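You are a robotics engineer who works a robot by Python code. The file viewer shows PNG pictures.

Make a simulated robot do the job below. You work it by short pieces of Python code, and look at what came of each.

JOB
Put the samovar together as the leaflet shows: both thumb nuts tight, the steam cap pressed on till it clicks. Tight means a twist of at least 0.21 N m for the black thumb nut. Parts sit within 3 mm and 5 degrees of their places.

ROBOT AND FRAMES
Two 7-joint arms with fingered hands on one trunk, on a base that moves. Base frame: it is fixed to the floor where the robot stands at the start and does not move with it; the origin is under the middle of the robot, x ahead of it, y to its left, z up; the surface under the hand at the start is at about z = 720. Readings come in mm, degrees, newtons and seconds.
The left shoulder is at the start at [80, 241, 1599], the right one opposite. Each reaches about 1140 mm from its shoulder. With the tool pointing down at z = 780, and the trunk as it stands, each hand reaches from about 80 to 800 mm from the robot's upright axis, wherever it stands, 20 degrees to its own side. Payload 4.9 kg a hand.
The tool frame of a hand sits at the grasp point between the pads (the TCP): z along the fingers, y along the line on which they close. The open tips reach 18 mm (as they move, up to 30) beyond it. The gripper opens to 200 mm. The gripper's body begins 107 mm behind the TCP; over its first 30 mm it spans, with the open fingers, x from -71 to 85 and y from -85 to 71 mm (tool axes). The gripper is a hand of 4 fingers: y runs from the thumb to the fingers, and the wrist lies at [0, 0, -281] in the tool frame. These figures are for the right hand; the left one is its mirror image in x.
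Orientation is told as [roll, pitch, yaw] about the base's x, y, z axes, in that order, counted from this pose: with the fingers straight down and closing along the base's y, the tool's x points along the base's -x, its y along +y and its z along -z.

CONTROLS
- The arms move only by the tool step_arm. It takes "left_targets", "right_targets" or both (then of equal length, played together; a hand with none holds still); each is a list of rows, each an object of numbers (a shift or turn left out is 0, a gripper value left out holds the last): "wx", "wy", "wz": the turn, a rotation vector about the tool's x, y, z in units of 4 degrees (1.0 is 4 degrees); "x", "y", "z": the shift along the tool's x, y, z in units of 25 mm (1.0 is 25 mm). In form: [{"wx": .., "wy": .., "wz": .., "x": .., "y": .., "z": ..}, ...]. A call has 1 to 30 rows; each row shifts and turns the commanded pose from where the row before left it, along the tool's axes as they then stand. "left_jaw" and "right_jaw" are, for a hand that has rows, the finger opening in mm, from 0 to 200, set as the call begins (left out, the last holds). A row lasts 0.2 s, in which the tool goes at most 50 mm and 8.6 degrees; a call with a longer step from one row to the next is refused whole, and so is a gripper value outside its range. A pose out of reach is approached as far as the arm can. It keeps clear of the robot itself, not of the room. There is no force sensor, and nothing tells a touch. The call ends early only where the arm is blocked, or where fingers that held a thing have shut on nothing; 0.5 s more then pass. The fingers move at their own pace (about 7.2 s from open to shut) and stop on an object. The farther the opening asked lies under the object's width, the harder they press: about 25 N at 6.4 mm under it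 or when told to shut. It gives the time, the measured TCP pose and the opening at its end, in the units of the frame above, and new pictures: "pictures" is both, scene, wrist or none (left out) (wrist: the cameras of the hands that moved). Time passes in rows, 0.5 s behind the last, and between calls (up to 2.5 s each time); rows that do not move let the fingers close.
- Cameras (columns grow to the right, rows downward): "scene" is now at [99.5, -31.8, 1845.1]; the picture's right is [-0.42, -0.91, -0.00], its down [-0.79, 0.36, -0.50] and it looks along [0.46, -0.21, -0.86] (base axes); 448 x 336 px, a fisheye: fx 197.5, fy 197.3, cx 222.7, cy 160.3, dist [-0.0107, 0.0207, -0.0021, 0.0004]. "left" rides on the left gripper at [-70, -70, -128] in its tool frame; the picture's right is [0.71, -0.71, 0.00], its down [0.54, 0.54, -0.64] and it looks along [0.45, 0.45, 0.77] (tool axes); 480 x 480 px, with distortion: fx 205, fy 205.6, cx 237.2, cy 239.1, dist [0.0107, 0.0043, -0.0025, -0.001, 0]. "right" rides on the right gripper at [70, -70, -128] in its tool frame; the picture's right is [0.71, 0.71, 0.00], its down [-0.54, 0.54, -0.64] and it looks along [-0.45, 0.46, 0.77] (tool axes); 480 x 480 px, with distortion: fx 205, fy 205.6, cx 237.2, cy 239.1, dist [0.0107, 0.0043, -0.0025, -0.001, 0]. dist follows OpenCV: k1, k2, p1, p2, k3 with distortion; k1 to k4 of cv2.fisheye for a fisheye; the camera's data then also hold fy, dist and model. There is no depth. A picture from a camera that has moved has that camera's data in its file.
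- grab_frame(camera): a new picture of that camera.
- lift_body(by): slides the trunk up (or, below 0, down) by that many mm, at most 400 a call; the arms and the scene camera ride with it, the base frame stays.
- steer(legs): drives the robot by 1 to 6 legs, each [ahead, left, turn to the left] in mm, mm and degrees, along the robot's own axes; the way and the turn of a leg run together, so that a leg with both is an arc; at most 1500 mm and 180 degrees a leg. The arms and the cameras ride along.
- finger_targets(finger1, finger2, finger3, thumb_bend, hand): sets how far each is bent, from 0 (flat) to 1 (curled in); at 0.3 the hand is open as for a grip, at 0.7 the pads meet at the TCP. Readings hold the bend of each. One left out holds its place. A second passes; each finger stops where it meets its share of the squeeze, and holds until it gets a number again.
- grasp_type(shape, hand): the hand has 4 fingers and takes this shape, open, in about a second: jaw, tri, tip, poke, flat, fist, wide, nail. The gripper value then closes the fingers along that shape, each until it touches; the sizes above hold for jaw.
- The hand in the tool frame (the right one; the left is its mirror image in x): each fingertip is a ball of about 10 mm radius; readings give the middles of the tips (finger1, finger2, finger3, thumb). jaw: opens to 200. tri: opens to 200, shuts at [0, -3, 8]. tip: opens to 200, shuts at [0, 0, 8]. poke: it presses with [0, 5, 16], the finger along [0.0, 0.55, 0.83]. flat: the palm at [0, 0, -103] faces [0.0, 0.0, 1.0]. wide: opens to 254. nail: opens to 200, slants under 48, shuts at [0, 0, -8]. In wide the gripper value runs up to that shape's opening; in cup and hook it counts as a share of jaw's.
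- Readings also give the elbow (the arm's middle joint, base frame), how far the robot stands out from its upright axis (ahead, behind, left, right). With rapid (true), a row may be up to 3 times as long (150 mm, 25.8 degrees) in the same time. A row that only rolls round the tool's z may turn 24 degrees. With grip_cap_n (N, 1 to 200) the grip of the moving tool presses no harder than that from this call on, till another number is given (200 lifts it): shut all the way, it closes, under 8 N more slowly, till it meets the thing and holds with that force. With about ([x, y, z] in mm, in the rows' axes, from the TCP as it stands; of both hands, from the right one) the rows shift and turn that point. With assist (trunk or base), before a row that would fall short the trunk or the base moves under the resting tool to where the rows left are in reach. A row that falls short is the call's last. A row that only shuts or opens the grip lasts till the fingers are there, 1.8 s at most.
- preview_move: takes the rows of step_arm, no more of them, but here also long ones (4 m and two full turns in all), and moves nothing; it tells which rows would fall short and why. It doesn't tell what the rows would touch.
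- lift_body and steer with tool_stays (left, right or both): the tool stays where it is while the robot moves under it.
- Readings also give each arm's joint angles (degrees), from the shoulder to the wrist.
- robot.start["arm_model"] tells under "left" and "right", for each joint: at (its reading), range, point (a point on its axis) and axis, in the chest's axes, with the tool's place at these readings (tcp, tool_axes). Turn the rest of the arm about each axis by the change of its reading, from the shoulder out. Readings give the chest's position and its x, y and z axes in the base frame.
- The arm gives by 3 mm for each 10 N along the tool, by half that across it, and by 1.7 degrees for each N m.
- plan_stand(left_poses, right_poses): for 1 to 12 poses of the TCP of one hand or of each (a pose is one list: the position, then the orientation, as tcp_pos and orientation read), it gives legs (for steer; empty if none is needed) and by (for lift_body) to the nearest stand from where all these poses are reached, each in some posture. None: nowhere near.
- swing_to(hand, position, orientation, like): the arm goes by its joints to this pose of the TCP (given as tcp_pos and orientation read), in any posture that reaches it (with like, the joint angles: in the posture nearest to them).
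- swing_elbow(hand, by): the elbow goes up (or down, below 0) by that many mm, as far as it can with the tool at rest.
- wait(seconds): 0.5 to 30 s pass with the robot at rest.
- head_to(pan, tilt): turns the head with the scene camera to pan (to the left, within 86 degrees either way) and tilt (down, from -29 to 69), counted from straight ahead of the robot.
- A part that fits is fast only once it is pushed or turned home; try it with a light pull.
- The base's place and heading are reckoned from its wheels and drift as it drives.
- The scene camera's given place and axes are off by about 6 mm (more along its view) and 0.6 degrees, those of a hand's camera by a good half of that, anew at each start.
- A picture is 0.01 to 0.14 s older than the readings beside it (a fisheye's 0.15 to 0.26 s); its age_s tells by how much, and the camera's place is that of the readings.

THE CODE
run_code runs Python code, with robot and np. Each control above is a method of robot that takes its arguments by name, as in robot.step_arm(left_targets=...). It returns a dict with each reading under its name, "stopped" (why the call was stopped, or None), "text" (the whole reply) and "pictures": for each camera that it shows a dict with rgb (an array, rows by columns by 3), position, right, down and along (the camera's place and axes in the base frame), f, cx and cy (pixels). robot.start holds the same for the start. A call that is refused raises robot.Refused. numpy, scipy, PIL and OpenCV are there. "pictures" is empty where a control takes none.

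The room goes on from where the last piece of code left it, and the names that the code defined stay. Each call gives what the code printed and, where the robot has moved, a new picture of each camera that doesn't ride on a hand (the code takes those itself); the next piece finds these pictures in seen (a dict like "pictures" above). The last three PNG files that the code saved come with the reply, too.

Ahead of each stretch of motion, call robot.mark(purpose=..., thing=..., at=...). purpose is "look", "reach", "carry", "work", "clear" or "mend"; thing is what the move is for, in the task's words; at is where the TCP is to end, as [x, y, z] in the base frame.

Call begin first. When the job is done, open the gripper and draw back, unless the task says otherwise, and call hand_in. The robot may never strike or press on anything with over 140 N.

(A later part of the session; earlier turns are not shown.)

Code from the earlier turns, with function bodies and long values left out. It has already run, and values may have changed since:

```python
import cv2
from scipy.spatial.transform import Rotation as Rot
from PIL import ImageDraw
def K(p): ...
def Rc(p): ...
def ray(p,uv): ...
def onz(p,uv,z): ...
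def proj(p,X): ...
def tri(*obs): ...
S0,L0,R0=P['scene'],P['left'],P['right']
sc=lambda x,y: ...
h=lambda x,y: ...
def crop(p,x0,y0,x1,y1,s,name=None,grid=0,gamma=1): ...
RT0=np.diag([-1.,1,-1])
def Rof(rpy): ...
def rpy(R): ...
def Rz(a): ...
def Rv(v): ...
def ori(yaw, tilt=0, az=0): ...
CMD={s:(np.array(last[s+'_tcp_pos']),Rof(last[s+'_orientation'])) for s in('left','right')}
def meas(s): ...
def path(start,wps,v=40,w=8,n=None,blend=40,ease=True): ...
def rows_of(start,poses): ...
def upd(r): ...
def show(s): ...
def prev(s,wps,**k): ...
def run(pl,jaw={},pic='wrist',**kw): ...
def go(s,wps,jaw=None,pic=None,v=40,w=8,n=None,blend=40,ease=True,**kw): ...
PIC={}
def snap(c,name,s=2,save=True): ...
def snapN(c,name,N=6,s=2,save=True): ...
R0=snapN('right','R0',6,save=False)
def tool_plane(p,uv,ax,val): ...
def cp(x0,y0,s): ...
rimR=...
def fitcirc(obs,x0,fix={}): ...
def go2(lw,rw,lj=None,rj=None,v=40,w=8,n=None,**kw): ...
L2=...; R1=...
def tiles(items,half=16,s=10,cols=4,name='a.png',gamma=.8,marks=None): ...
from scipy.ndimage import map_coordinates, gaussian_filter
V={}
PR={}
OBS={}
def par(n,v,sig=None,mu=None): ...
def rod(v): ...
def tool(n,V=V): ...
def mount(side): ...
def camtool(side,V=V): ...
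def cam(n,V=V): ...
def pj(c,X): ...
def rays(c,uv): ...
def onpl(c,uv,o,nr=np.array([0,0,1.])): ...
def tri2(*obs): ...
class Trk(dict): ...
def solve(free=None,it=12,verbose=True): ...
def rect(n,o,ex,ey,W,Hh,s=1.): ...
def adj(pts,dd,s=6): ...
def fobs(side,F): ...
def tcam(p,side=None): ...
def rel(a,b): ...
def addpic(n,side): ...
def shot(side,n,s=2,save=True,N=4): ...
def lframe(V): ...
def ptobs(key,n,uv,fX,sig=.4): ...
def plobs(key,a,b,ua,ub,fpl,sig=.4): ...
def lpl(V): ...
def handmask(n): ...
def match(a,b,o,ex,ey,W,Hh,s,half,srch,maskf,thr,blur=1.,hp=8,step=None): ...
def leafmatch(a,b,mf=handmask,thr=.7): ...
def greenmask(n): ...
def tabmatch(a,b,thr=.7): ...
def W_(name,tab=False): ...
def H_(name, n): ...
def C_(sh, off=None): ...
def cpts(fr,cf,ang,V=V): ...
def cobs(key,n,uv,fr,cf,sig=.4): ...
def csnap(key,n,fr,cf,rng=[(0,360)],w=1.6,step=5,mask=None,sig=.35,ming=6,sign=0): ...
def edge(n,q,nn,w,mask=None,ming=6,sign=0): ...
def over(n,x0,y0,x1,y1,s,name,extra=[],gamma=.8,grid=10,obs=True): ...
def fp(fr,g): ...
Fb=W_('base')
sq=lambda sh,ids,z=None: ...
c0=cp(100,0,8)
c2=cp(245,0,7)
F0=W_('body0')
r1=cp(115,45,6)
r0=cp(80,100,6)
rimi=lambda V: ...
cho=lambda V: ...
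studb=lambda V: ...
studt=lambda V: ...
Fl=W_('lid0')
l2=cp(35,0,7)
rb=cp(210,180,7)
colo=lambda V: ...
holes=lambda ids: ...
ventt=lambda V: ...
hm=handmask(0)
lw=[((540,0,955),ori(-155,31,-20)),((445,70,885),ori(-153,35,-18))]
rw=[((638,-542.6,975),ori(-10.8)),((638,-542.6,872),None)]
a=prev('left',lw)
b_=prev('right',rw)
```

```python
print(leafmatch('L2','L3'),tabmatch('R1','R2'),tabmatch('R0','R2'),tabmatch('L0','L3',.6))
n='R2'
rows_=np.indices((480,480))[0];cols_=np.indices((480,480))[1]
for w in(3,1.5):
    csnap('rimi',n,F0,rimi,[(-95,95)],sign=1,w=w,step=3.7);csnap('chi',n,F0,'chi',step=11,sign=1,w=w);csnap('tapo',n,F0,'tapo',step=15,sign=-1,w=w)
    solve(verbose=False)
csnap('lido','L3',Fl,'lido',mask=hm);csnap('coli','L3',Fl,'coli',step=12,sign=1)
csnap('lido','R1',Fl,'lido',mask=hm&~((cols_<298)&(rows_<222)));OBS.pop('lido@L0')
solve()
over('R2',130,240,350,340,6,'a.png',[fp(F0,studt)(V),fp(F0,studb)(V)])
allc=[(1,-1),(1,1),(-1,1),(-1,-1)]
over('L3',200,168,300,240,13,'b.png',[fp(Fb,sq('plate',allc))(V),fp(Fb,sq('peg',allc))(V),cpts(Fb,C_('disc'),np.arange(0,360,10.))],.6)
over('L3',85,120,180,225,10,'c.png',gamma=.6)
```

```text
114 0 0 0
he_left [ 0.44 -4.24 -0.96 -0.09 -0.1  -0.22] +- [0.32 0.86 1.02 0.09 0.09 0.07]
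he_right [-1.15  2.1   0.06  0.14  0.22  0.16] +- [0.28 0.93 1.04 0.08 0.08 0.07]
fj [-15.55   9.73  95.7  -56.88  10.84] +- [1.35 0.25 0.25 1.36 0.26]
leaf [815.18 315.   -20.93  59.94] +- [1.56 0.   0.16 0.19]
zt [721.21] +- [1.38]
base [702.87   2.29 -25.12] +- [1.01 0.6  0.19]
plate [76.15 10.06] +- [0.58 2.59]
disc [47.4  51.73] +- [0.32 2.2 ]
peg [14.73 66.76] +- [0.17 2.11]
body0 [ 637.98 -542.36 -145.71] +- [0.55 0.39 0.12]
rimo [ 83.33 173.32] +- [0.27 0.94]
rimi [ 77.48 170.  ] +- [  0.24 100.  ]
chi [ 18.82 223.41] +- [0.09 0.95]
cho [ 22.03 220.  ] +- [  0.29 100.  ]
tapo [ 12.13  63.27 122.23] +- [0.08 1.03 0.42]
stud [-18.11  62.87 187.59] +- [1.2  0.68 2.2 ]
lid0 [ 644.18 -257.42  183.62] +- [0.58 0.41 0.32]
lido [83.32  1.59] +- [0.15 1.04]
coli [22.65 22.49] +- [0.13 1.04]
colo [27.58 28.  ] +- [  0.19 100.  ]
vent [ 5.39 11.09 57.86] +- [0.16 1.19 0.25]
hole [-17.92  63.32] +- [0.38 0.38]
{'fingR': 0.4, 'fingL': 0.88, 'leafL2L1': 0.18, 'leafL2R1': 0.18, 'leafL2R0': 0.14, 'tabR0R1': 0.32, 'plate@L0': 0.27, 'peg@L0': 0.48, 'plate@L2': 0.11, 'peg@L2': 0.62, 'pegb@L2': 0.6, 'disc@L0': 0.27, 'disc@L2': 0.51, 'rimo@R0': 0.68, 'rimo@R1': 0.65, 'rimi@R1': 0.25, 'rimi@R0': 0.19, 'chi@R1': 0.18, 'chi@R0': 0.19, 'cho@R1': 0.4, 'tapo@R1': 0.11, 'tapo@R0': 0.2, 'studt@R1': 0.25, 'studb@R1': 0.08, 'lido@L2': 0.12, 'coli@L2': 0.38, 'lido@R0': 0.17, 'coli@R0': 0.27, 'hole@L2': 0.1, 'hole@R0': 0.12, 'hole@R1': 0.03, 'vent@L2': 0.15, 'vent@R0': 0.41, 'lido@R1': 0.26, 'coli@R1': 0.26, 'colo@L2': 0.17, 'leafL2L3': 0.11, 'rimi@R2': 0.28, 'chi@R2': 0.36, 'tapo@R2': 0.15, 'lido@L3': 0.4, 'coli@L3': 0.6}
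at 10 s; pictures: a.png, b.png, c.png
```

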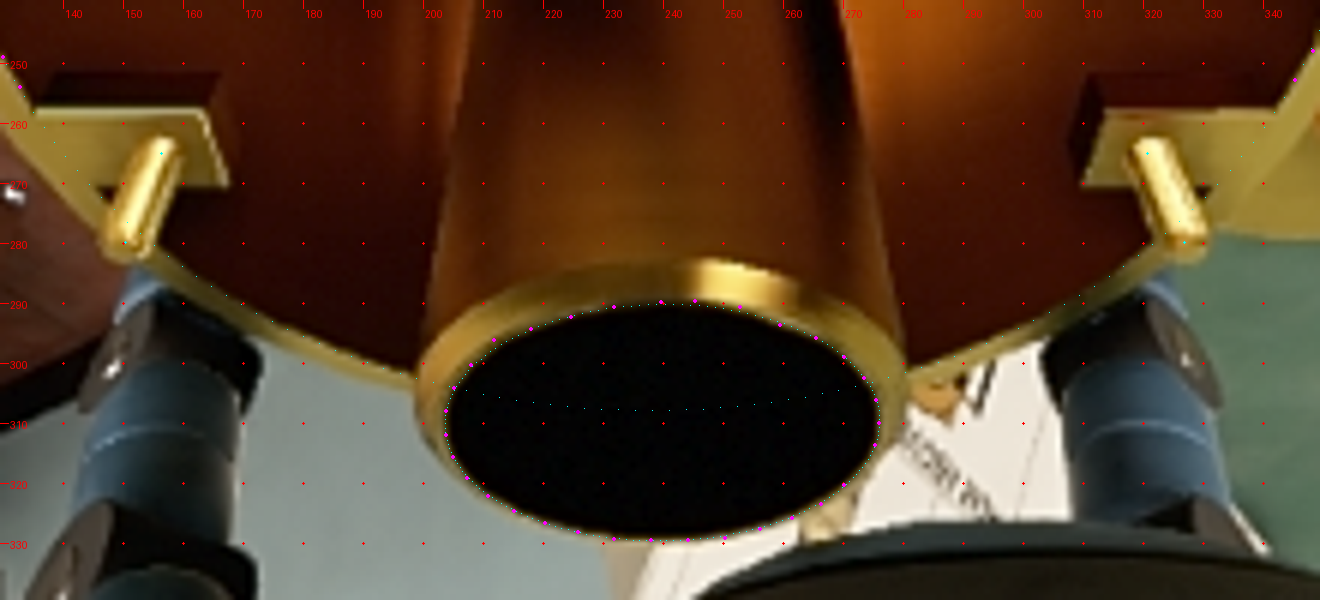

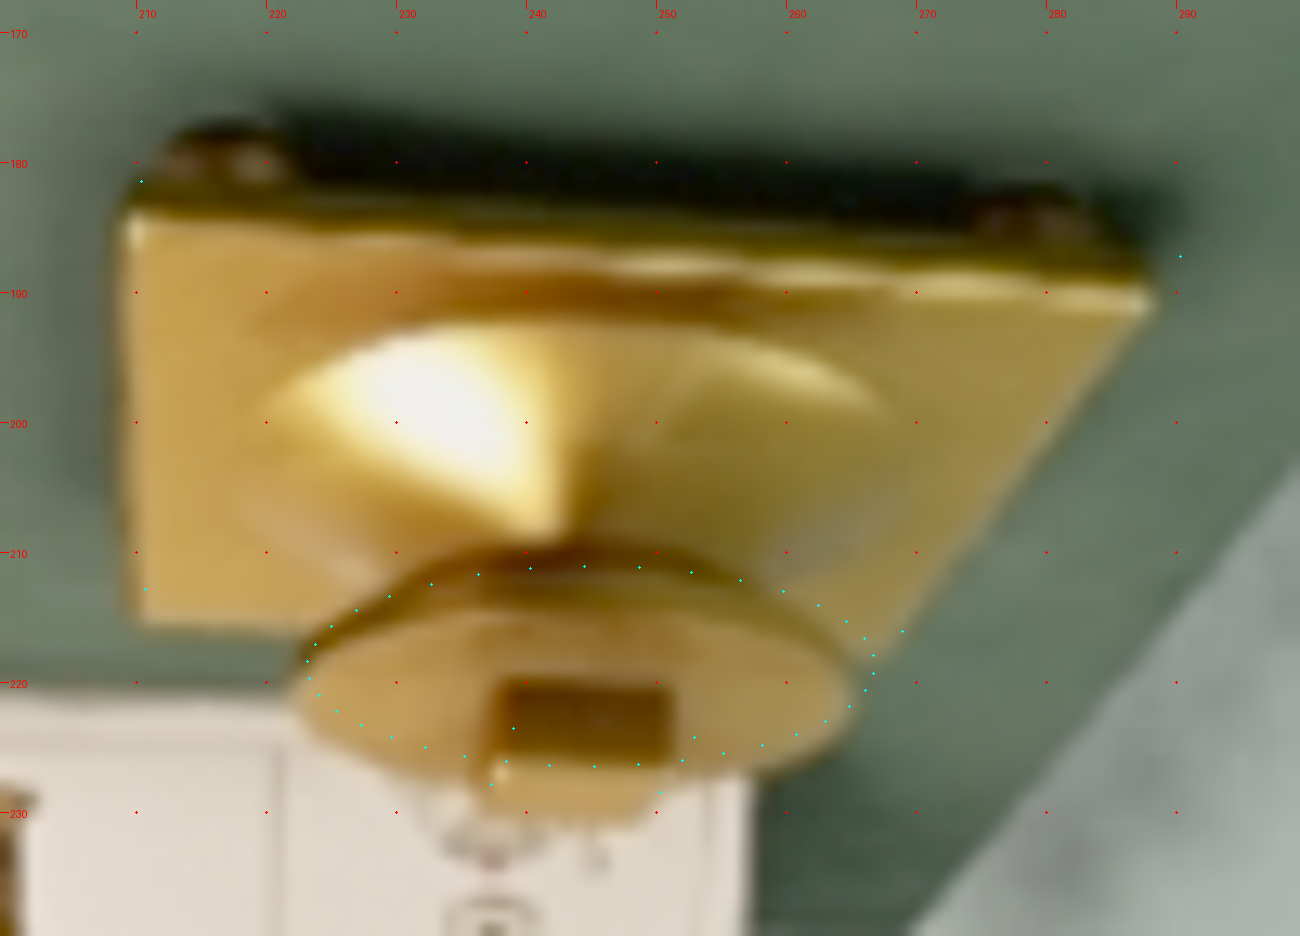

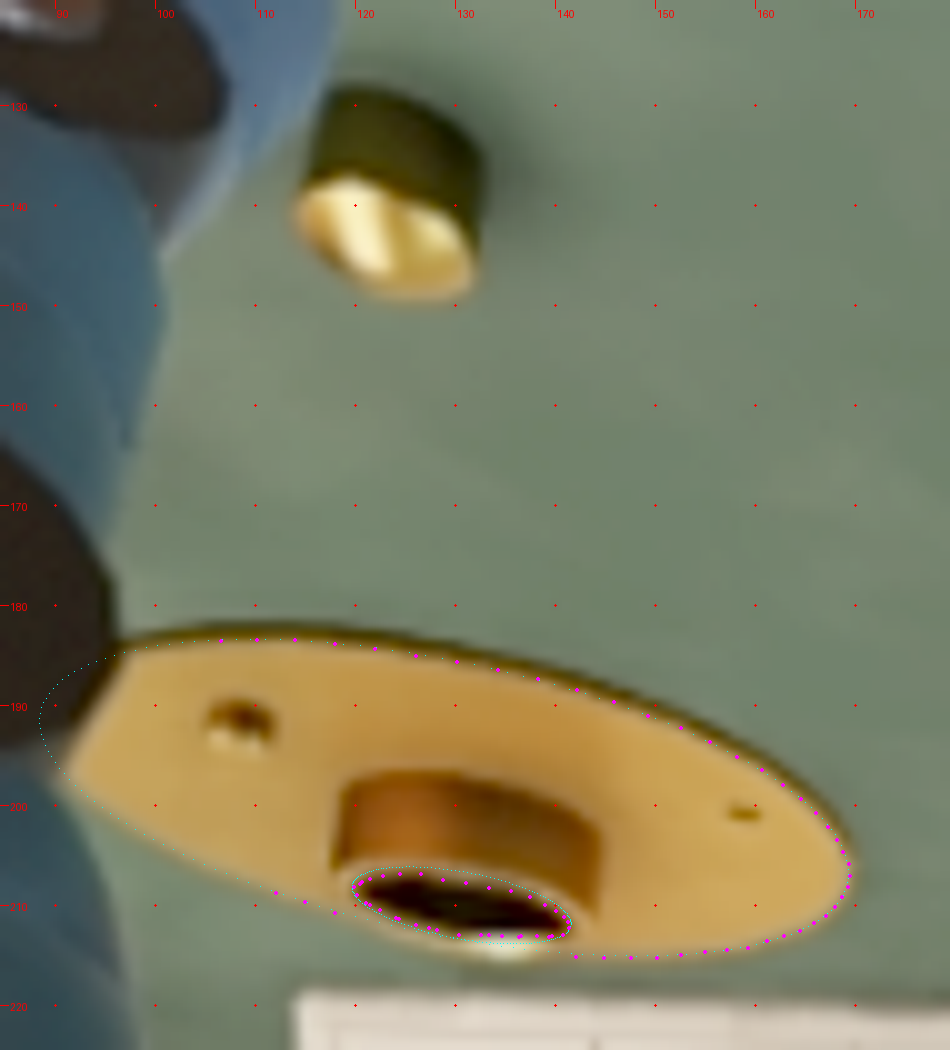

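```python
def edge(n,q,nn,w,mask=None,ming=6,sign=0):
    im=(PIC[n]['rgb']/255.)**2.2;ss=np.arange(-w-1,w+1.01,.1);out=[]
    for u,d in zip(q,nn):
        if min(u)<3 or max(u)>476 or (mask is not None and not mask[int(u[1]),int(u[0])]): continue
        pr=0
        for e in(-.7,0,.7):
            X=u+ss[:,None]*d+e*np.array([-d[1],d[0]]); pr=pr+np.array([map_coordinates(im[...,k],[X[:,1],X[:,0]],order=1) for k in range(3)])/3
        pr=pr*255/2.2*max(pr.mean(),1e-3)**(1/2.2-1)
        gg=gaussian_filter(pr,(0,5),order=(0,1),mode='nearest')*10;g=np.linalg.norm(gg,axis=0)
        if sign: g=g*(np.sign(gg.sum(0))==sign)
        g=g[10:-10];i=g.argmax()
        if 0<i<len(g)-1 and g[i]>ming: out.append(u+ss[10+i]*d)
    return np.array(out)
c3=cp(200,168,13)
ptobs('plate','L3',[c3(135,622),c3(878,660),c3(1155,298),c3(124,223)],fp(Fb,sq('plate',allc)),.5)
ptobs('peg','L3',[c3(474,820),c3(645,826),c3(675,770),c3(493,766)],fp(Fb,sq('peg',allc)),.5)
ptobs('pegb','L3',[c3(676,682),c3(492,677)],fp(Fb,sq('peg',[(-1,1),(-1,-1)],'disc')),.5)
r2=cp(130,240,6)
ptobs('studt','R2',[r2(126,249),r2(1188,250)],fp(F0,studt),.5);ptobs('studb','R2',[r2(162,150),r2(1148,151)],fp(F0,studb),.5)
ptobs('hole','L3',[cp(85,120,10)(745,814)],fp(Fl,holes([-1])),.3)
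solve(verbose=False)
lidb=lambda V:(np.zeros(3),V['lido'][0])
for n in('L0','L2'): csnap('disc',n,Fb,'disc',[(40,320)] if n=='L2' else [(0,360)],ming=4)
csnap('disc','L3',Fb,'disc',[(-100,100)],sign=-1,w=1)
for n in('R0','L2','L3'): csnap('lido',n,Fl,'lido',mask=hm,w=1.5)
for n in('R0','R1','L2','L3'): csnap('coli',n,Fl,'coli',step=12,sign=1)
csnap('lidb','L3',Fl,lidb,[(-50,50)],sign=1,w=2,mask=hm)
for n in('R0','R1'):
    csnap('rimi',n,F0,rimi,mask=hm,sign=1);csnap('chi',n,F0,'chi',step=12,sign=1,mask=None if n=='R1' else (cols_>121));csnap('tapo',n,F0,'tapo',step=15,sign=-1)
    csnap('rimo',n,F0,'rimo',[(-50,50)],mask=hm,sign=-1)
n='R2';csnap('rimi',n,F0,rimi,[(-95,95)],sign=1,step=3.7);csnap('chi',n,F0,'chi',step=11,sign=1);csnap('tapo',n,F0,'tapo',step=15,sign=-1)
solve()
print({k:V[k].round(2) for k in V if k.startswith('d_')})
```

```text
he_left [ 0.28 -4.88 -0.42 -0.27 -0.04 -0.14] +- [0.32 0.82 0.97 0.08 0.09 0.06]
he_right [-0.83  1.37  0.6   0.    0.09  0.16] +- [0.28 0.89 0.99 0.08 0.08 0.07]
fj [-14.8    9.69  95.59 -56.45  11.06] +- [1.29 0.26 0.25 1.31 0.26]
leaf [816.6  315.   -20.92  60.12] +- [1.44 0.   0.16 0.18]
zt [717.69] +- [1.12]
base [699.15   0.61 -25.12] +- [0.56 0.45 0.18]
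plate [74.36 22.07] +- [0.26 0.7 ]
disc [46.06 63.02] +- [0.12 0.53]
peg [14.42 77.63] +- [0.14 0.6 ]
body0 [ 638.95 -542.28 -145.71] +- [0.53 0.38 0.11]
rimo [ 82.76 175.94] +- [0.26 0.66]
rimi [ 77.86 170.  ] +- [  0.23 100.  ]
chi [ 19.13 226.01] +- [0.09 0.62]
cho [ 22.1 220. ] +- [  0.29 100.  ]
tapo [ 12.07  65.12 122.33] +- [0.08 0.93 0.42]
stud [-17.67  62.82 191.52] +- [0.4  0.3  0.76]
lid0 [ 645.61 -257.54  183.57] +- [0.47 0.41 0.32]
lido [83.11  4.9 ] +- [0.15 0.37]
coli [23.21 25.82] +- [0.13 0.37]
colo [27.66 28.  ] +- [  0.19 100.  ]
vent [ 5.4  14.16 57.84] +- [0.16 0.7  0.25]
hole [-17.94  63.37] +- [0.38 0.36]
{'fingR': 0.58, 'fingL': 1.04, 'leafL2L1': 0.18, 'leafL2R1': 0.18, 'leafL2R0': 0.14, 'tabR0R1': 0.35, 'plate@L0': 0.31, 'peg@L0': 0.48, 'plate@L2': 0.19, 'peg@L2': 0.68, 'pegb@L2': 0.57, 'disc@L0': 0.31, 'disc@L2': 0.5, 'rimo@R0': 0.12, 'rimo@R1': 0.18, 'rimi@R1': 0.23, 'rimi@R0': 0.19, 'chi@R1': 0.2, 'chi@R0': 0.25, 'cho@R1': 0.42, 'tapo@R1': 0.17, 'tapo@R0': 0.2, 'studt@R1': 0.32, 'studb@R1': 0.17, 'lido@L2': 0.15, 'coli@L2': 0.43, 'lido@R0': 0.15, 'coli@R0': 0.35, 'hole@L2': 0.1, 'hole@R0': 0.17, 'hole@R1': 0.03, 'vent@L2': 0.15, 'vent@R0': 0.45, 'lido@R1': 0.27, 'coli@R1': 0.32, 'colo@L2': 0.16, 'leafL2L3': 0.11, 'rimi@R2': 0.25, 'chi@R2': 0.46, 'tapo@R2': 0.18, 'lido@L3': 0.32, 'coli@L3': 0.48, 'plate@L3': 0.28, 'peg@L3': 0.17, 'pegb@L3': 0.23, 'studt@R2': 0.25, 'studb@R2': 0.17, 'hole@L3': 0.07, 'disc@L3': 0.22, 'lidb@L3': 0.19}
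{'d_L0': array([-1.33,  0.23, -0.05,  0.02,  0.1 ,  0.03]), 'd_L1': array([ 0.41, -1.28,  0.58, -0.01, -0.05, -0.05]), 'd_L2': array([ 0.01, -0.34,  0.16, -0.05,  0.04, -0.05]), 'd_R0': array([-0.06,  0.75, -0.31,  0.04,  0.03,  0.02]), 'd_R1': array([ 0.19,  0.41,  0.51, -0.04, -0.04, -0.02]), 'd_L3': array([-0.13,  0.74, -0.49,  0.03,  0.04,  0.04]), 'd_R2': array([ 0.91, -0.51, -0.19, -0.  , -0.04, -0.01])}
at 10 s; pictures: none, as the robot has not moved
```

```python
def grip(s,jaw,n=1,**kw):
    r=upd(robot.step_arm(**{s+'_targets':[{'x':0.}]*n,s+'_jaw':float(jaw)},**kw)); show(s); return r
grip('right',0,1,grip_cap_n=45)
robot.mark(purpose='carry',thing='samovar body onto the base',at=[699,1,935])
go('right',[((638,-542.6,895),None)],n=3)
R3=shot('right','R3')
```

```text
right t 13.5 pos [ 637.1 -542.4  873.5] ori [-0.1, -0.2, -10.5] err [-0.9  0.2  1.5] [-0.14 -0.18  0.3 ] w 160.3 stop None
   q [1.4, 29.1, 46.1, 64.9, -20.5, -85.9, -121.7] tips [[87.6, 0.3, 7.9], [-0.7, 92.1, 8.5], [-91.4, -0.2, 9.6], [0.1, -85.3, 9.1]] chest [4.4, -2.1, 1598.3]
right t 14.6 pos [ 639.  -543.7  896.7] ori [-0.1, 0.0, -10.5] err [ 1.  -1.1  1.7] [-0.1   0.02  0.3 ] w 160.2 stop None
   q [0.6, 28.8, 45.7, 68.7, -20.1, -89.5, -121.9] tips [[86.8, -0.4, 8.6], [-0.7, 92.1, 8.5], [-91.4, -0.2, 9.6], [0.1, -85.3, 9.1]] chest [5.0, -3.1, 1598.7]
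at 15 s; pictures: scene, R3.png
```

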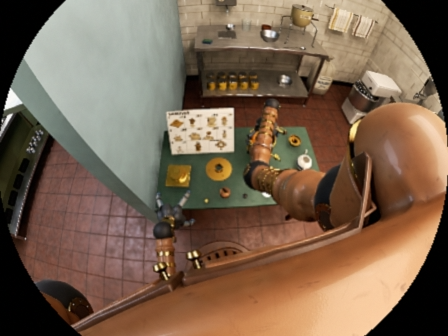

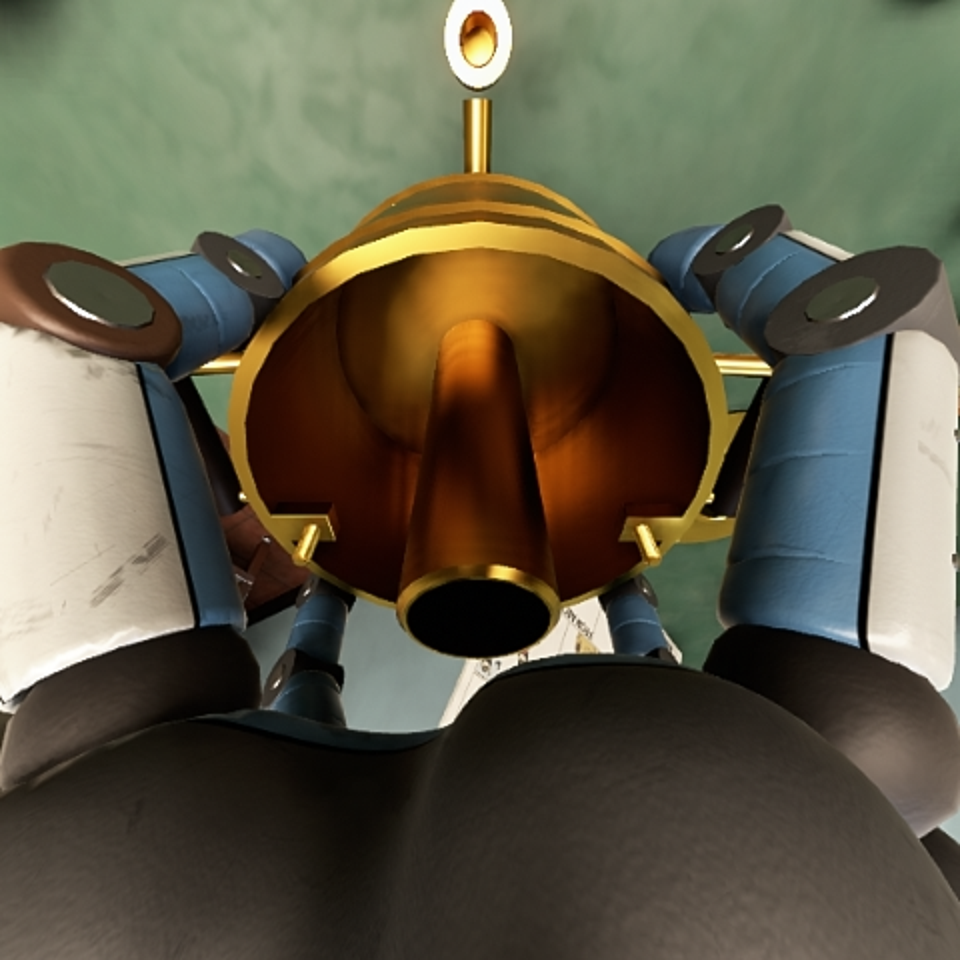

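```python
def pose6(o,Q):
    z=Q[:,2];ax=np.cross([0,0,1],z);s=np.linalg.norm(ax);rv=np.degrees(ax/(s+1e-12)*np.arctan2(s,z[2]));Y=rod(rv).T@Q
    return np.array([*o,rv[0],rv[1],np.degrees(np.arctan2(Y[1,0],Y[0,0]))])
def inhand(name,fr,n,sig=[3,3,3,2,2,2]):
    t,R=tool(n);R=R@RT0;o,Q=fr(V);par(name,pose6(R.T@(o-t),R.T@Q),sig)
def tool_for(name,o,Q):
    a,A=W_(name)(V);R=Q@A.T; return np.array(o,float)-R@a,R@RT0
def cmd_for(n,goal):
    # command that brings the fitted tool pose of picture n to goal
    t,R=tool(n);c,C=PIC[n]['cmd'];D=C@R.T
    return c+D@(goal[0]-t),D@goal[1]
def bodysnap(n,F,w=2):
    csnap('rimi',n,F,rimi,[(-95,95)],sign=1,step=3.7,w=w);csnap('chi',n,F,'chi',step=11,sign=1,w=w);csnap('tapo',n,F,'tapo',step=15,sign=-1,w=w)
inhand('bodyH',F0,'R2')
for w in(3,1.5): bodysnap('R3',H_('bodyH','R3'),w);solve(['bodyH'])
print(PR['bodyH'][0],tabmatch('R2','R3'),tabmatch('R1','R3'))
seat=np.array([*V['base'][:2],V['zt'][0]+V['disc'][1]]);Qs=Rz(V['base'][2]+180)
g=cmd_for('R3',tool_for('bodyH',seat+[0,0,24],Qs));print(g[0],rpy(g[1]))
rw=[((640,-480,960),ori(-16)),((672,-200,985),ori(-52)),(g[0]+[0,-10,18],g[1]),g]
a=prev('right',rw,v=35)
if 'every row' in a['text']:
    go('right',rw,v=35,blend=25)
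    R4=shot('right','R4');L4=shot('left','L4',save=False)
    over('L4',165,160,335,350,7,'a.png',gamma=.6)
```

```text
bodyH [  -0.32    1.19 -156.15    0.11    0.24 -135.21] +- [0.27 0.27 0.1  0.09 0.09 0.12]
{'rimi@R3': 0.21, 'chi@R3': 1.03, 'tapo@R3': 0.23}
bodyH [  -0.45    1.29 -156.22    0.15    0.29 -135.17] +- [0.26 0.26 0.1  0.08 0.08 0.11]
{'rimi@R3': 0.23, 'chi@R3': 0.67, 'tapo@R3': 0.22}
[  -0.51    1.09 -155.54   -0.      0.18 -135.21] 0 0
[700.93   1.07 958.95] [ -0.2   -0.22 -70.29]
18 every row is in reach
right fingertips at the last pose, as now bent (base frame): [[672.0, 82.0, 952.0], [788.0, 31.0, 953.0], [732.0, -85.0, 953.0], [620.0, -28.0, 953.0]]
right t 18.7 pos [699.6   1.7 961. ] ori [-0.2, 0.0, -70.4] err [-1.3  0.6  2. ] [ 0.21  0.07 -0.11] w 160.2 stop None
   q [-51.6, 36.5, 53.1, 70.2, -28.5, -93.6, -17.0] tips [[86.8, -0.4, 8.6], [0.2, 91.6, 9.2], [-91.4, -0.2, 9.6], [0.0, -86.9, 8.7]] chest [5.2, -0.2, 1600.1]
at 19 s; pictures: scene, R4.png, a.png
```

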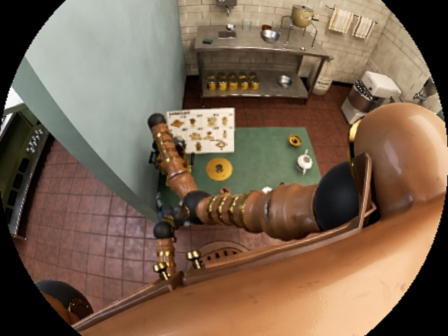

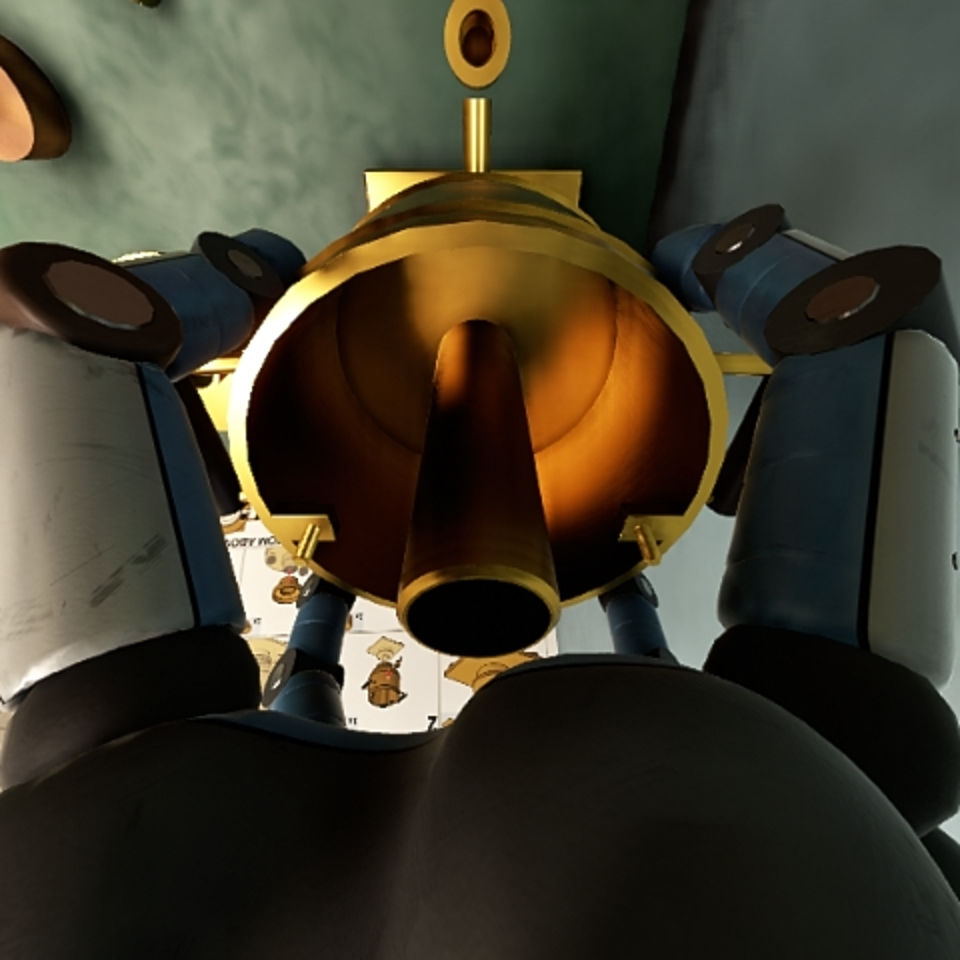

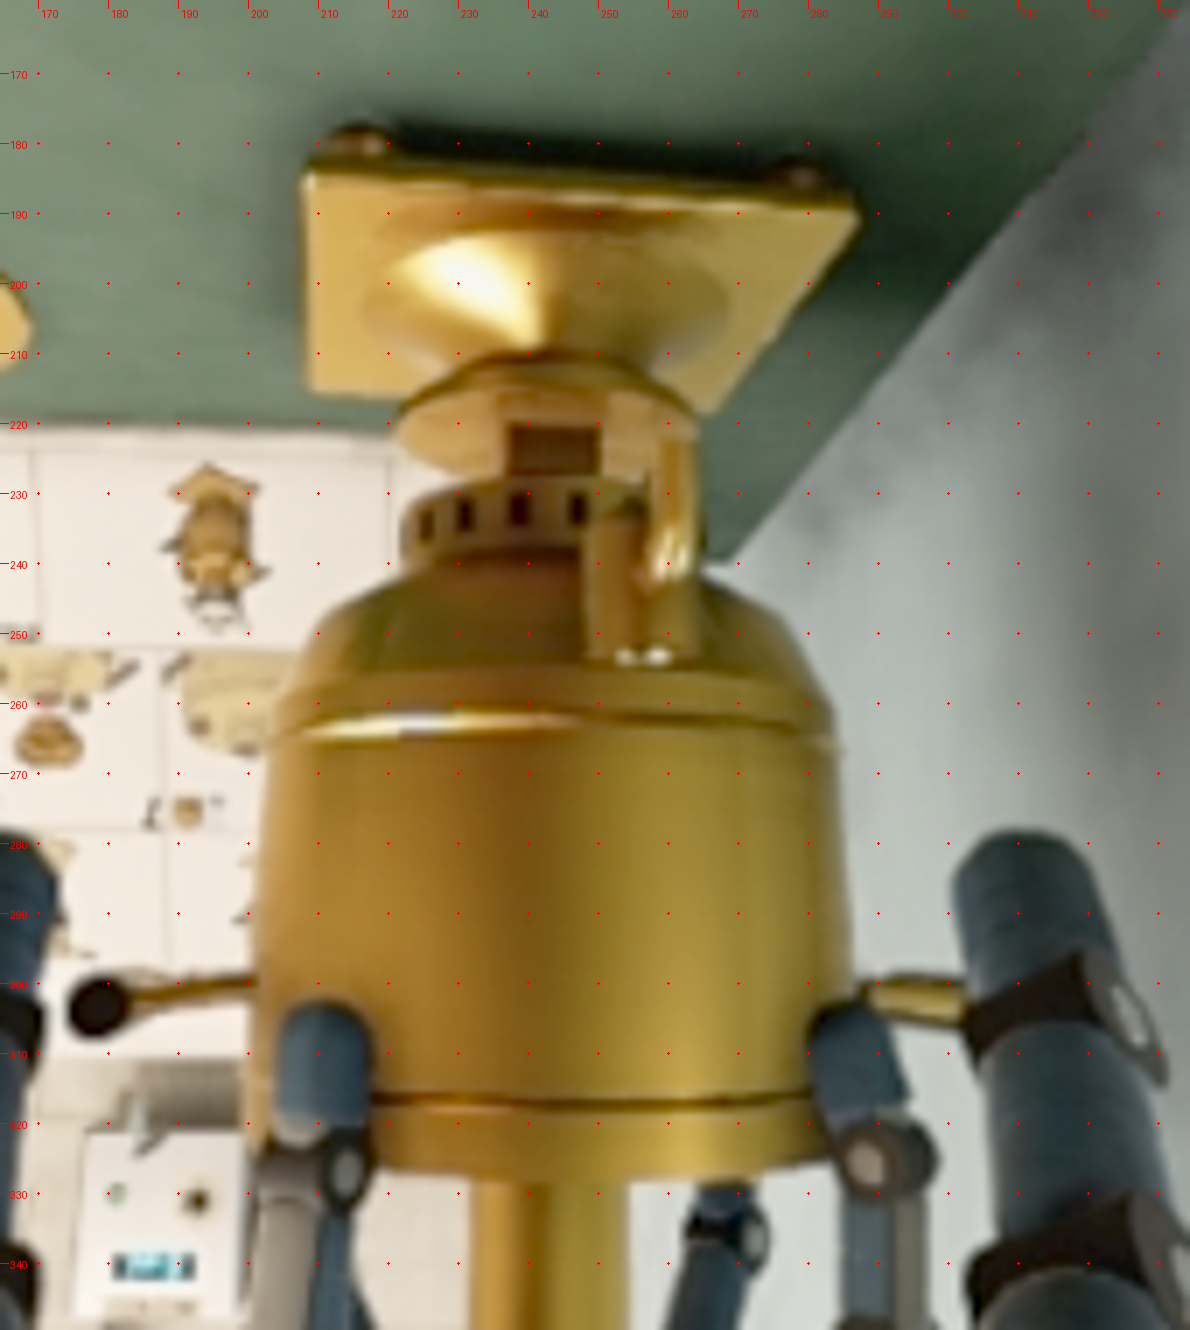

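```python
def lobs(key,n,uv,fAB,sig=.35):
    uv=np.array(uv,float).reshape(-1,2); sg=sig*max(1,(len(uv)/4)**.5); tt=np.linspace(-.3,1.3,33)[:,None]
    def f(V):
        A,B=fAB(V);q=pj(cam(n,V),A+tt*(B-A));i=((uv[:,None]-q[None])**2).sum(2).argmin(1).clip(1,31)
        t=q[i+1]-q[i-1];t/=np.linalg.norm(t,axis=1)[:,None]+1e-9;d=uv-q[i];return (d[:,0]*t[:,1]-d[:,1]*t[:,0])/sg
    f.u=1/sg;f.c=.6/sg;f.uv=uv;f.n=n;OBS[key+'@'+n]=f
def lsnap(key,n,fAB,ts=np.linspace(.1,.9,10),w=2,mask=None,ming=5,sig=.35):
    A,B=fAB(V);ts=np.array(ts)[:,None];c=cam(n);q=pj(c,A+ts*(B-A));t=pj(c,A+(ts+.01)*(B-A))-q;nn=np.c_[t[:,1],-t[:,0]]/(np.linalg.norm(t,axis=1)[:,None]+1e-9)
    out=edge(n,q,nn,w,mask,ming)
    if len(out)>=1: lobs(key,n,out,fAB,sig)
    else: print('few',key,n)
def sil(n,fr,cf,z0,z1,side):
    if isinstance(cf,str): cf=C_(cf)
    def f(V):
        o,R=fr(V);c,r=cf(V);l=R.T@(cam(n,V)[0]-o)-c;a=np.arctan2(l[1],l[0])+side*np.arccos(min(1,r/np.hypot(l[0],l[1])))
        return o+np.array([[c[0]+r*np.cos(a),c[1]+r*np.sin(a),z] for z in(z0,z1)])@R.T
    return f
F4=H_('bodyH','R4');bodysnap('R4',F4,1.5)
e=lambda a,b:fp(Fb,sq('plate',[a,b]))
lsnap('pf','R4',e((-1,-1),(-1,1)),[.03,.08,.13,.18,.23,.28,.75,.8,.85,.9,.96],3)
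lsnap('pl','R4',e((-1,1),(1,1)),[.02,.05,.08,.11,.14],3);lsnap('pr','R4',e((-1,-1),(1,-1)),[.02,.05,.08,.11,.14],3)
for n in('L3','L4','L0'):
    lsnap('pl',n,e((-1,1),(1,1)));lsnap('pr',n,e((-1,-1),(1,-1)));lsnap('pf',n,e((-1,-1),(-1,1)),w=1.2)
par('foot',[46,0],[3,.01]);par('wall',[82,0],[3,.01])
for sd in(1,-1):
    lsnap('wall%d'%sd,'L4',sil('L4',F4,'wall',75,130,sd));lsnap('chs%d'%sd,'L4',sil('L4',F4,cho,190,220,sd));lsnap('foot%d'%sd,'L4',sil('L4',F4,'foot',1,10,sd),[.2,.5,.8])
csnap('foot','L4',F4,'foot',[(-80,80)],mask=(cols_<235),sign=-1);csnap('lido','L4',Fl,'lido',mask=hm)
print(tabmatch('L3','L4'),tabmatch('L0','R4',.6),tabmatch('L3','R4',.6))
solve(verbose=['he_left','he_right','zt','base','disc','peg','bodyH','foot','wall','cho','d_R4','d_L4','rimo'])
print(pose6(*F4(V)))
over('L4',195,170,300,275,10,'a.png',gamma=.6);over('R4',170,60,310,130,8,'b.png')
```

```text
few edges foot L4
35 6 0
he_left [ 0.03 -4.12 -1.17 -0.24  0.05 -0.13] +- [0.28 0.71 0.83 0.07 0.08 0.05]
he_right [-0.76  2.   -0.06 -0.01  0.1   0.16] +- [0.26 0.78 0.86 0.07 0.07 0.06]
zt [718.79] +- [0.95]
base [698.83   1.   -25.1 ] +- [0.43 0.37 0.12]
disc [46.11 62.59] +- [0.12 0.46]
peg [14.43 77.19] +- [0.14 0.55]
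rimo [ 82.77 175.73] +- [0.25 0.63]
cho [ 21.93 220.  ] +- [  0.19 100.  ]
bodyH [  -0.17    1.13 -155.07    0.07    0.17 -135.21] +- [0.37 0.37 1.02 0.09 0.09 0.09]
d_R4 [ 0.8  -0.18 -0.37 -0.04 -0.07 -0.03] +- [0.44 0.38 0.49 0.07 0.07 0.07]
d_L4 [-0.61 -0.04 -0.25  0.08  0.01 -0.01] +- [0.45 0.4  0.43 0.06 0.07 0.06]
foot [45.02  0.  ] +- [0.41 0.01]
wall [83.33  0.  ] +- [0.3  0.01]
{'pr@L4': 0.06, 'pf@L4': 0.41, 'pl@L0': 0.16, 'pr@L0': 0.1, 'pf@L0': 0.15, 'wall1@L4': 0.53, 'chs1@L4': 0.14, 'foot1@L4': 0.4, 'wall-1@L4': 0.28, 'chs-1@L4': 0.06, 'foot-1@L4': 0.98, 'lido@L4': 0.32, 'tabL3L4': 0.23, 'tabL0R4': 0.6}
[701.22   1.36 807.28   0.05   0.07 154.39]
at 19 s; pictures: a.png, b.png
```

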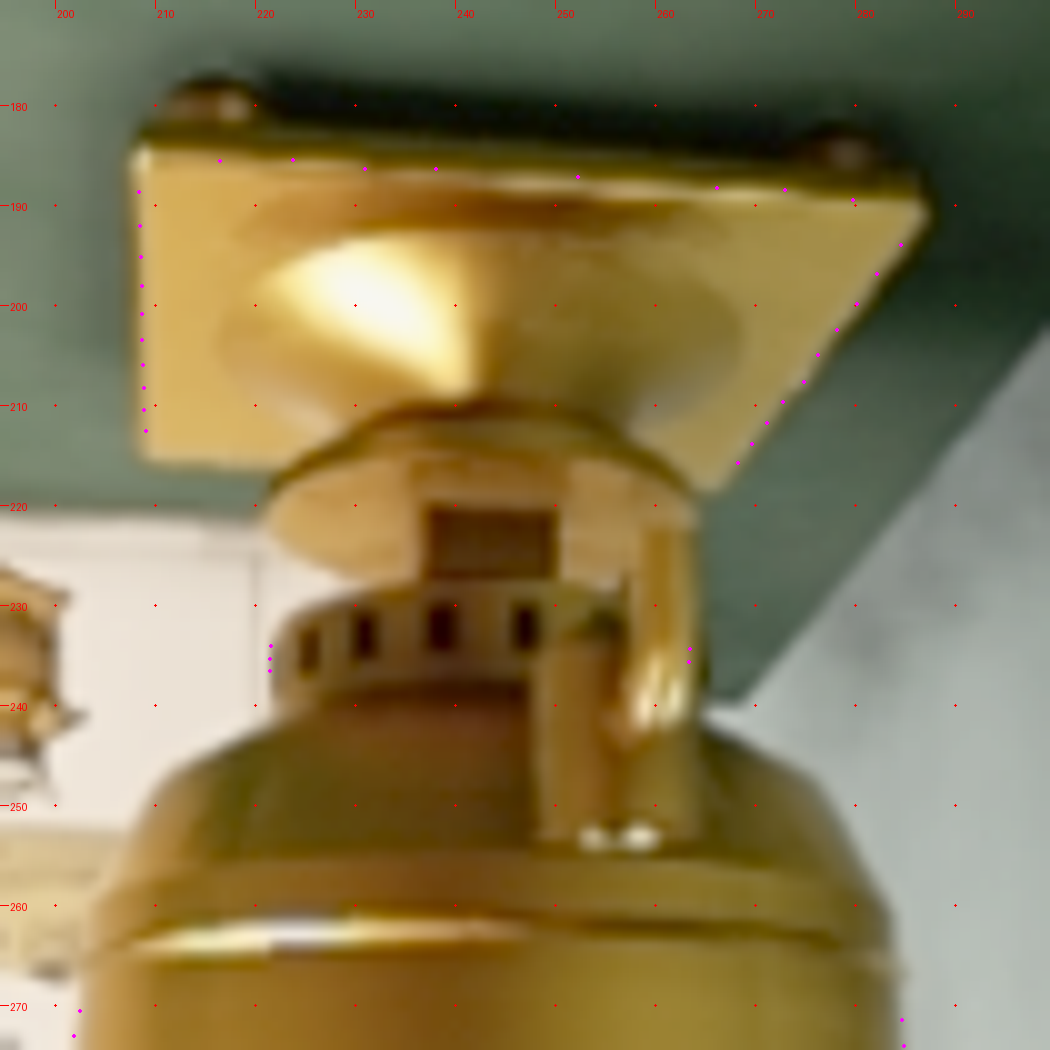

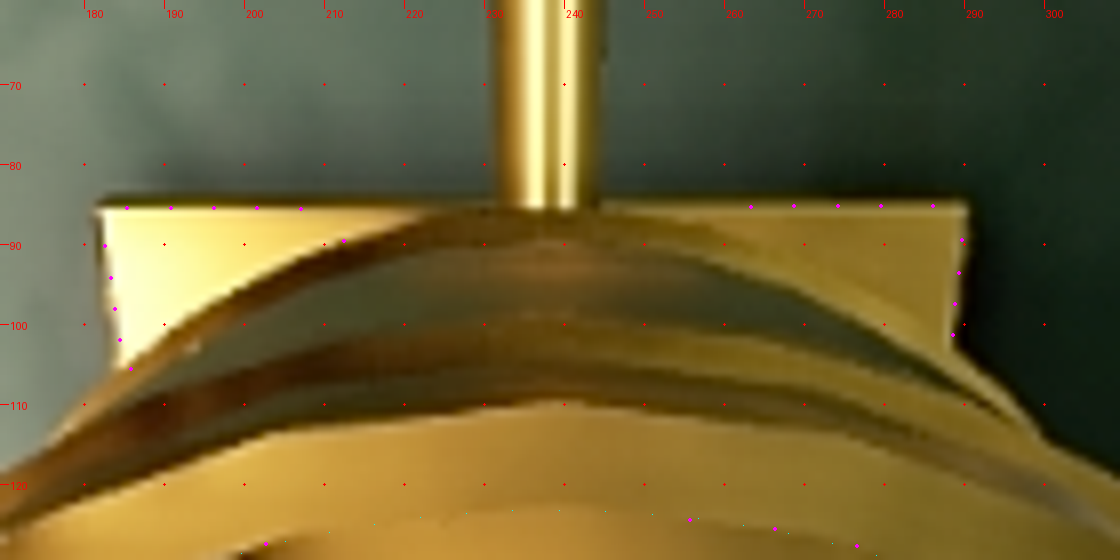

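```python
OBS.pop('foot-1@L4');solve(verbose=False);print(pose6(*F4(V)),V['base'])
seat=np.array([*V['base'][:2],V['zt'][0]+V['disc'][1]]);Qs=Rz(V['base'][2]+180)
G=lambda dz:cmd_for('R4',tool_for('bodyH',seat+[0,0,dz],Qs))
go('right',[G(19),G(9)],n=5,blend=0)
R5=shot('right','R5',save=False);L5=shot('left','L5',save=False)
def platesnap(n):
    lsnap('pf',n,e((-1,-1),(-1,1)),[.03,.08,.13,.18,.23,.8,.85,.9,.96],3)
    lsnap('pl',n,e((-1,1),(1,1)),[.02,.05,.08,.11],3);lsnap('pr',n,e((-1,-1),(1,-1)),[.02,.05,.08,.11],3)
par('bodyH5',V['bodyH'],[2,2,2,1,1,1]);F5=H_('bodyH5','R5');bodysnap('R5',F5,2.5);platesnap('R5')
solve(['bodyH5','d_R5']);print(V['bodyH'],pose6(*F5(V)),seat)
over('L5',195,170,300,275,8,'a.png',gamma=.6);over('R5',100,0,380,340,3,'b.png')
```

```text
[701.31   1.92 807.35   0.21   0.02 154.54] [698.88   0.98 -25.14]
right t 20.7 pos [698.1   0.3 945.7] ori [-0.2, 0.0, -69.9] err [-0.3 -0.4  3.8] [0.42 0.1  0.06] w 160.2 stop None
   q [-51.2, 35.8, 53.0, 68.6, -28.0, -91.9, -17.0] tips [[86.8, -0.4, 8.6], [0.2, 91.6, 9.2], [-91.4, -0.2, 9.6], [0.0, -86.9, 8.7]] chest [4.9, 0.2, 1600.1]
bodyH5 [  -1.15    1.3  -155.03    0.19    0.45 -134.92] +- [0.27 0.27 0.1  0.09 0.09 0.11]
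{'rimi@R5': 0.27, 'chi@R5': 0.77, 'tapo@R5': 0.16, 'pf@R5': 0.91, 'pl@R5': 0.1, 'pr@R5': 0.14}
[  -0.59    1.35 -155.07    0.16    0.29 -135.07] [698.5    0.77 791.01   0.36   0.12 155.22] [698.88   0.98 781.3 ]
at 21 s; pictures: scene, a.png, b.png
```

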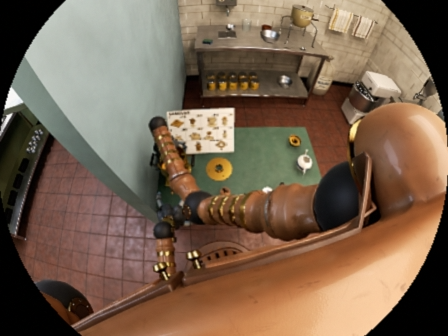

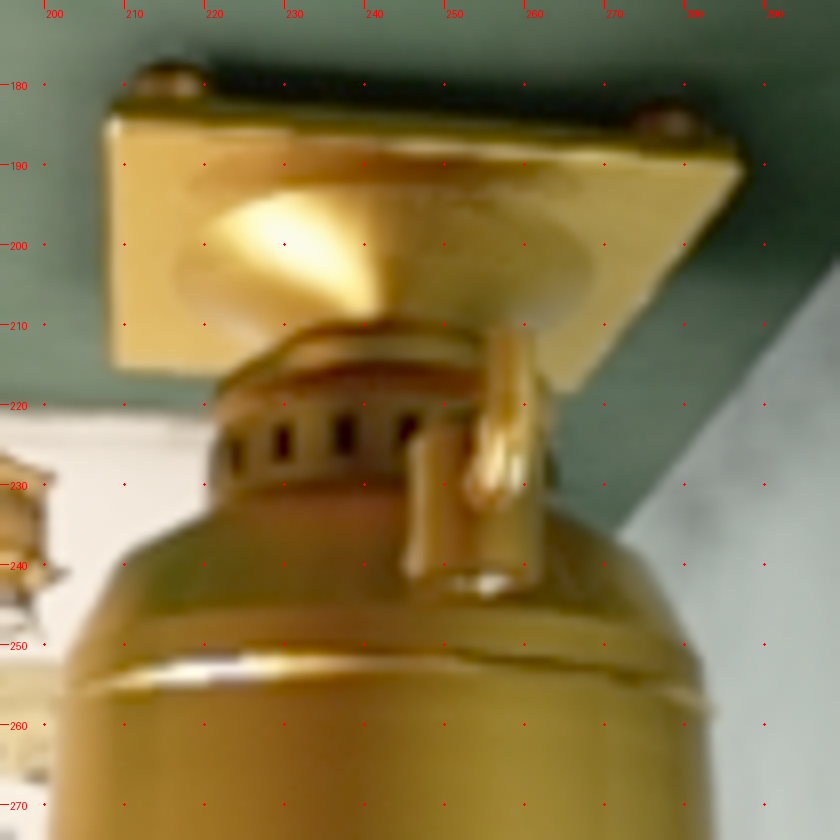

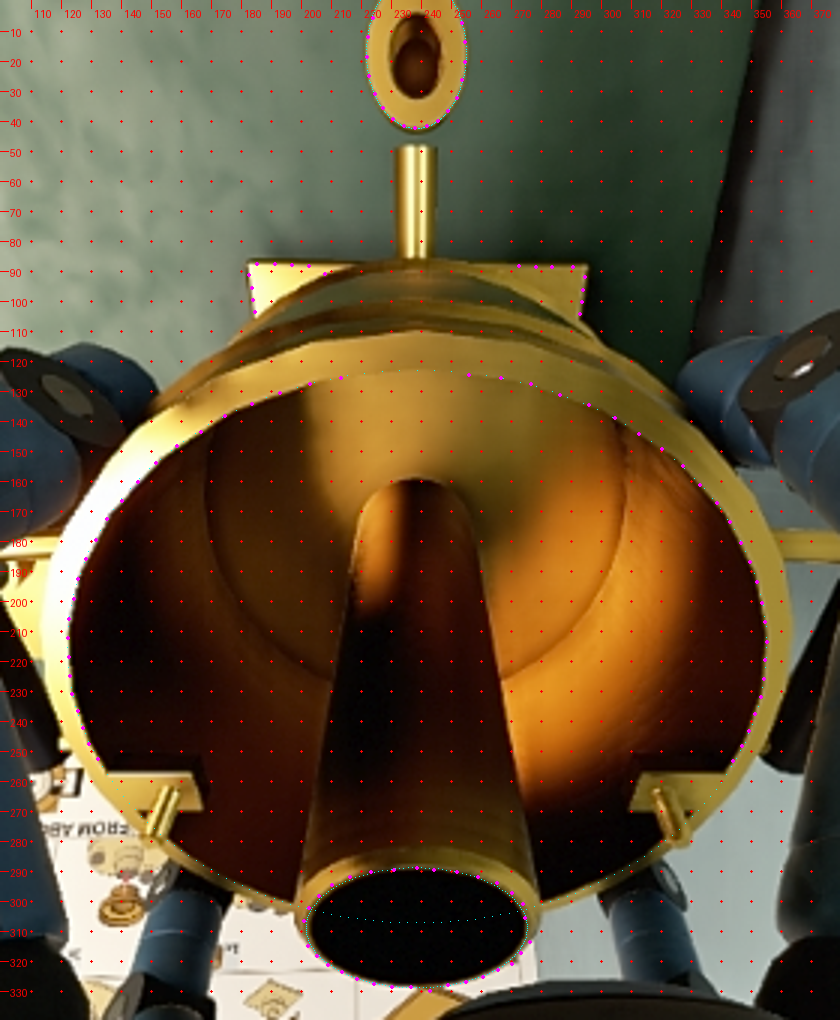

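```python
def dz(s,d,n=3,**k): return go(s,[(CMD[s][0]+np.array([0,0,d] if np.isscalar(d) else d),None)],n=n,**k)
dz('right',-12,3)
R6=shot('right','R6',save=False);L6=shot('left','L6',save=False)
par('bodyH6',V['bodyH5'],[2,2,2,1,1,1]);F6=H_('bodyH6','R6');bodysnap('R6',F6,2.5);platesnap('R6')
solve(['bodyH6','d_R6']);print(pose6(*F6(V)),seat)
over('L6',195,170,300,275,8,'a.png',gamma=.6)
crop(R0,295,220,350,280,18,'b.png',5,.45);crop(L0,335,45,480,120,9,'c.png',10,.5)
```

```text
right t 21.6 pos [697.7   1.1 936.4] ori [-0.1, -0.1, -69.9] err [-0.7  0.4  6.5] [ 0.36 -0.03  0.06] w 160.2 stop None
   q [-50.8, 35.7, 52.8, 67.3, -27.8, -90.6, -16.6] tips [[87.6, -0.4, 8.9], [0.2, 91.6, 9.2], [-91.4, -0.2, 9.6], [0.0, -86.9, 8.7]] chest [4.0, 0.8, 1600.2]
bodyH6 [  -1.04    1.38 -154.88    0.25    0.4  -134.91] +- [0.26 0.26 0.1  0.09 0.09 0.11]
{'rimi@R6': 0.29, 'chi@R6': 0.76, 'tapo@R6': 0.13, 'pf@R6': 1.0, 'pl@R6': 0.12, 'pr@R6': 0.12}
[698.78   1.04 782.59   0.22  -0.13 155.21] [698.88   0.98 781.3 ]
at 22 s; pictures: scene, a.png, b.png, c.png
```

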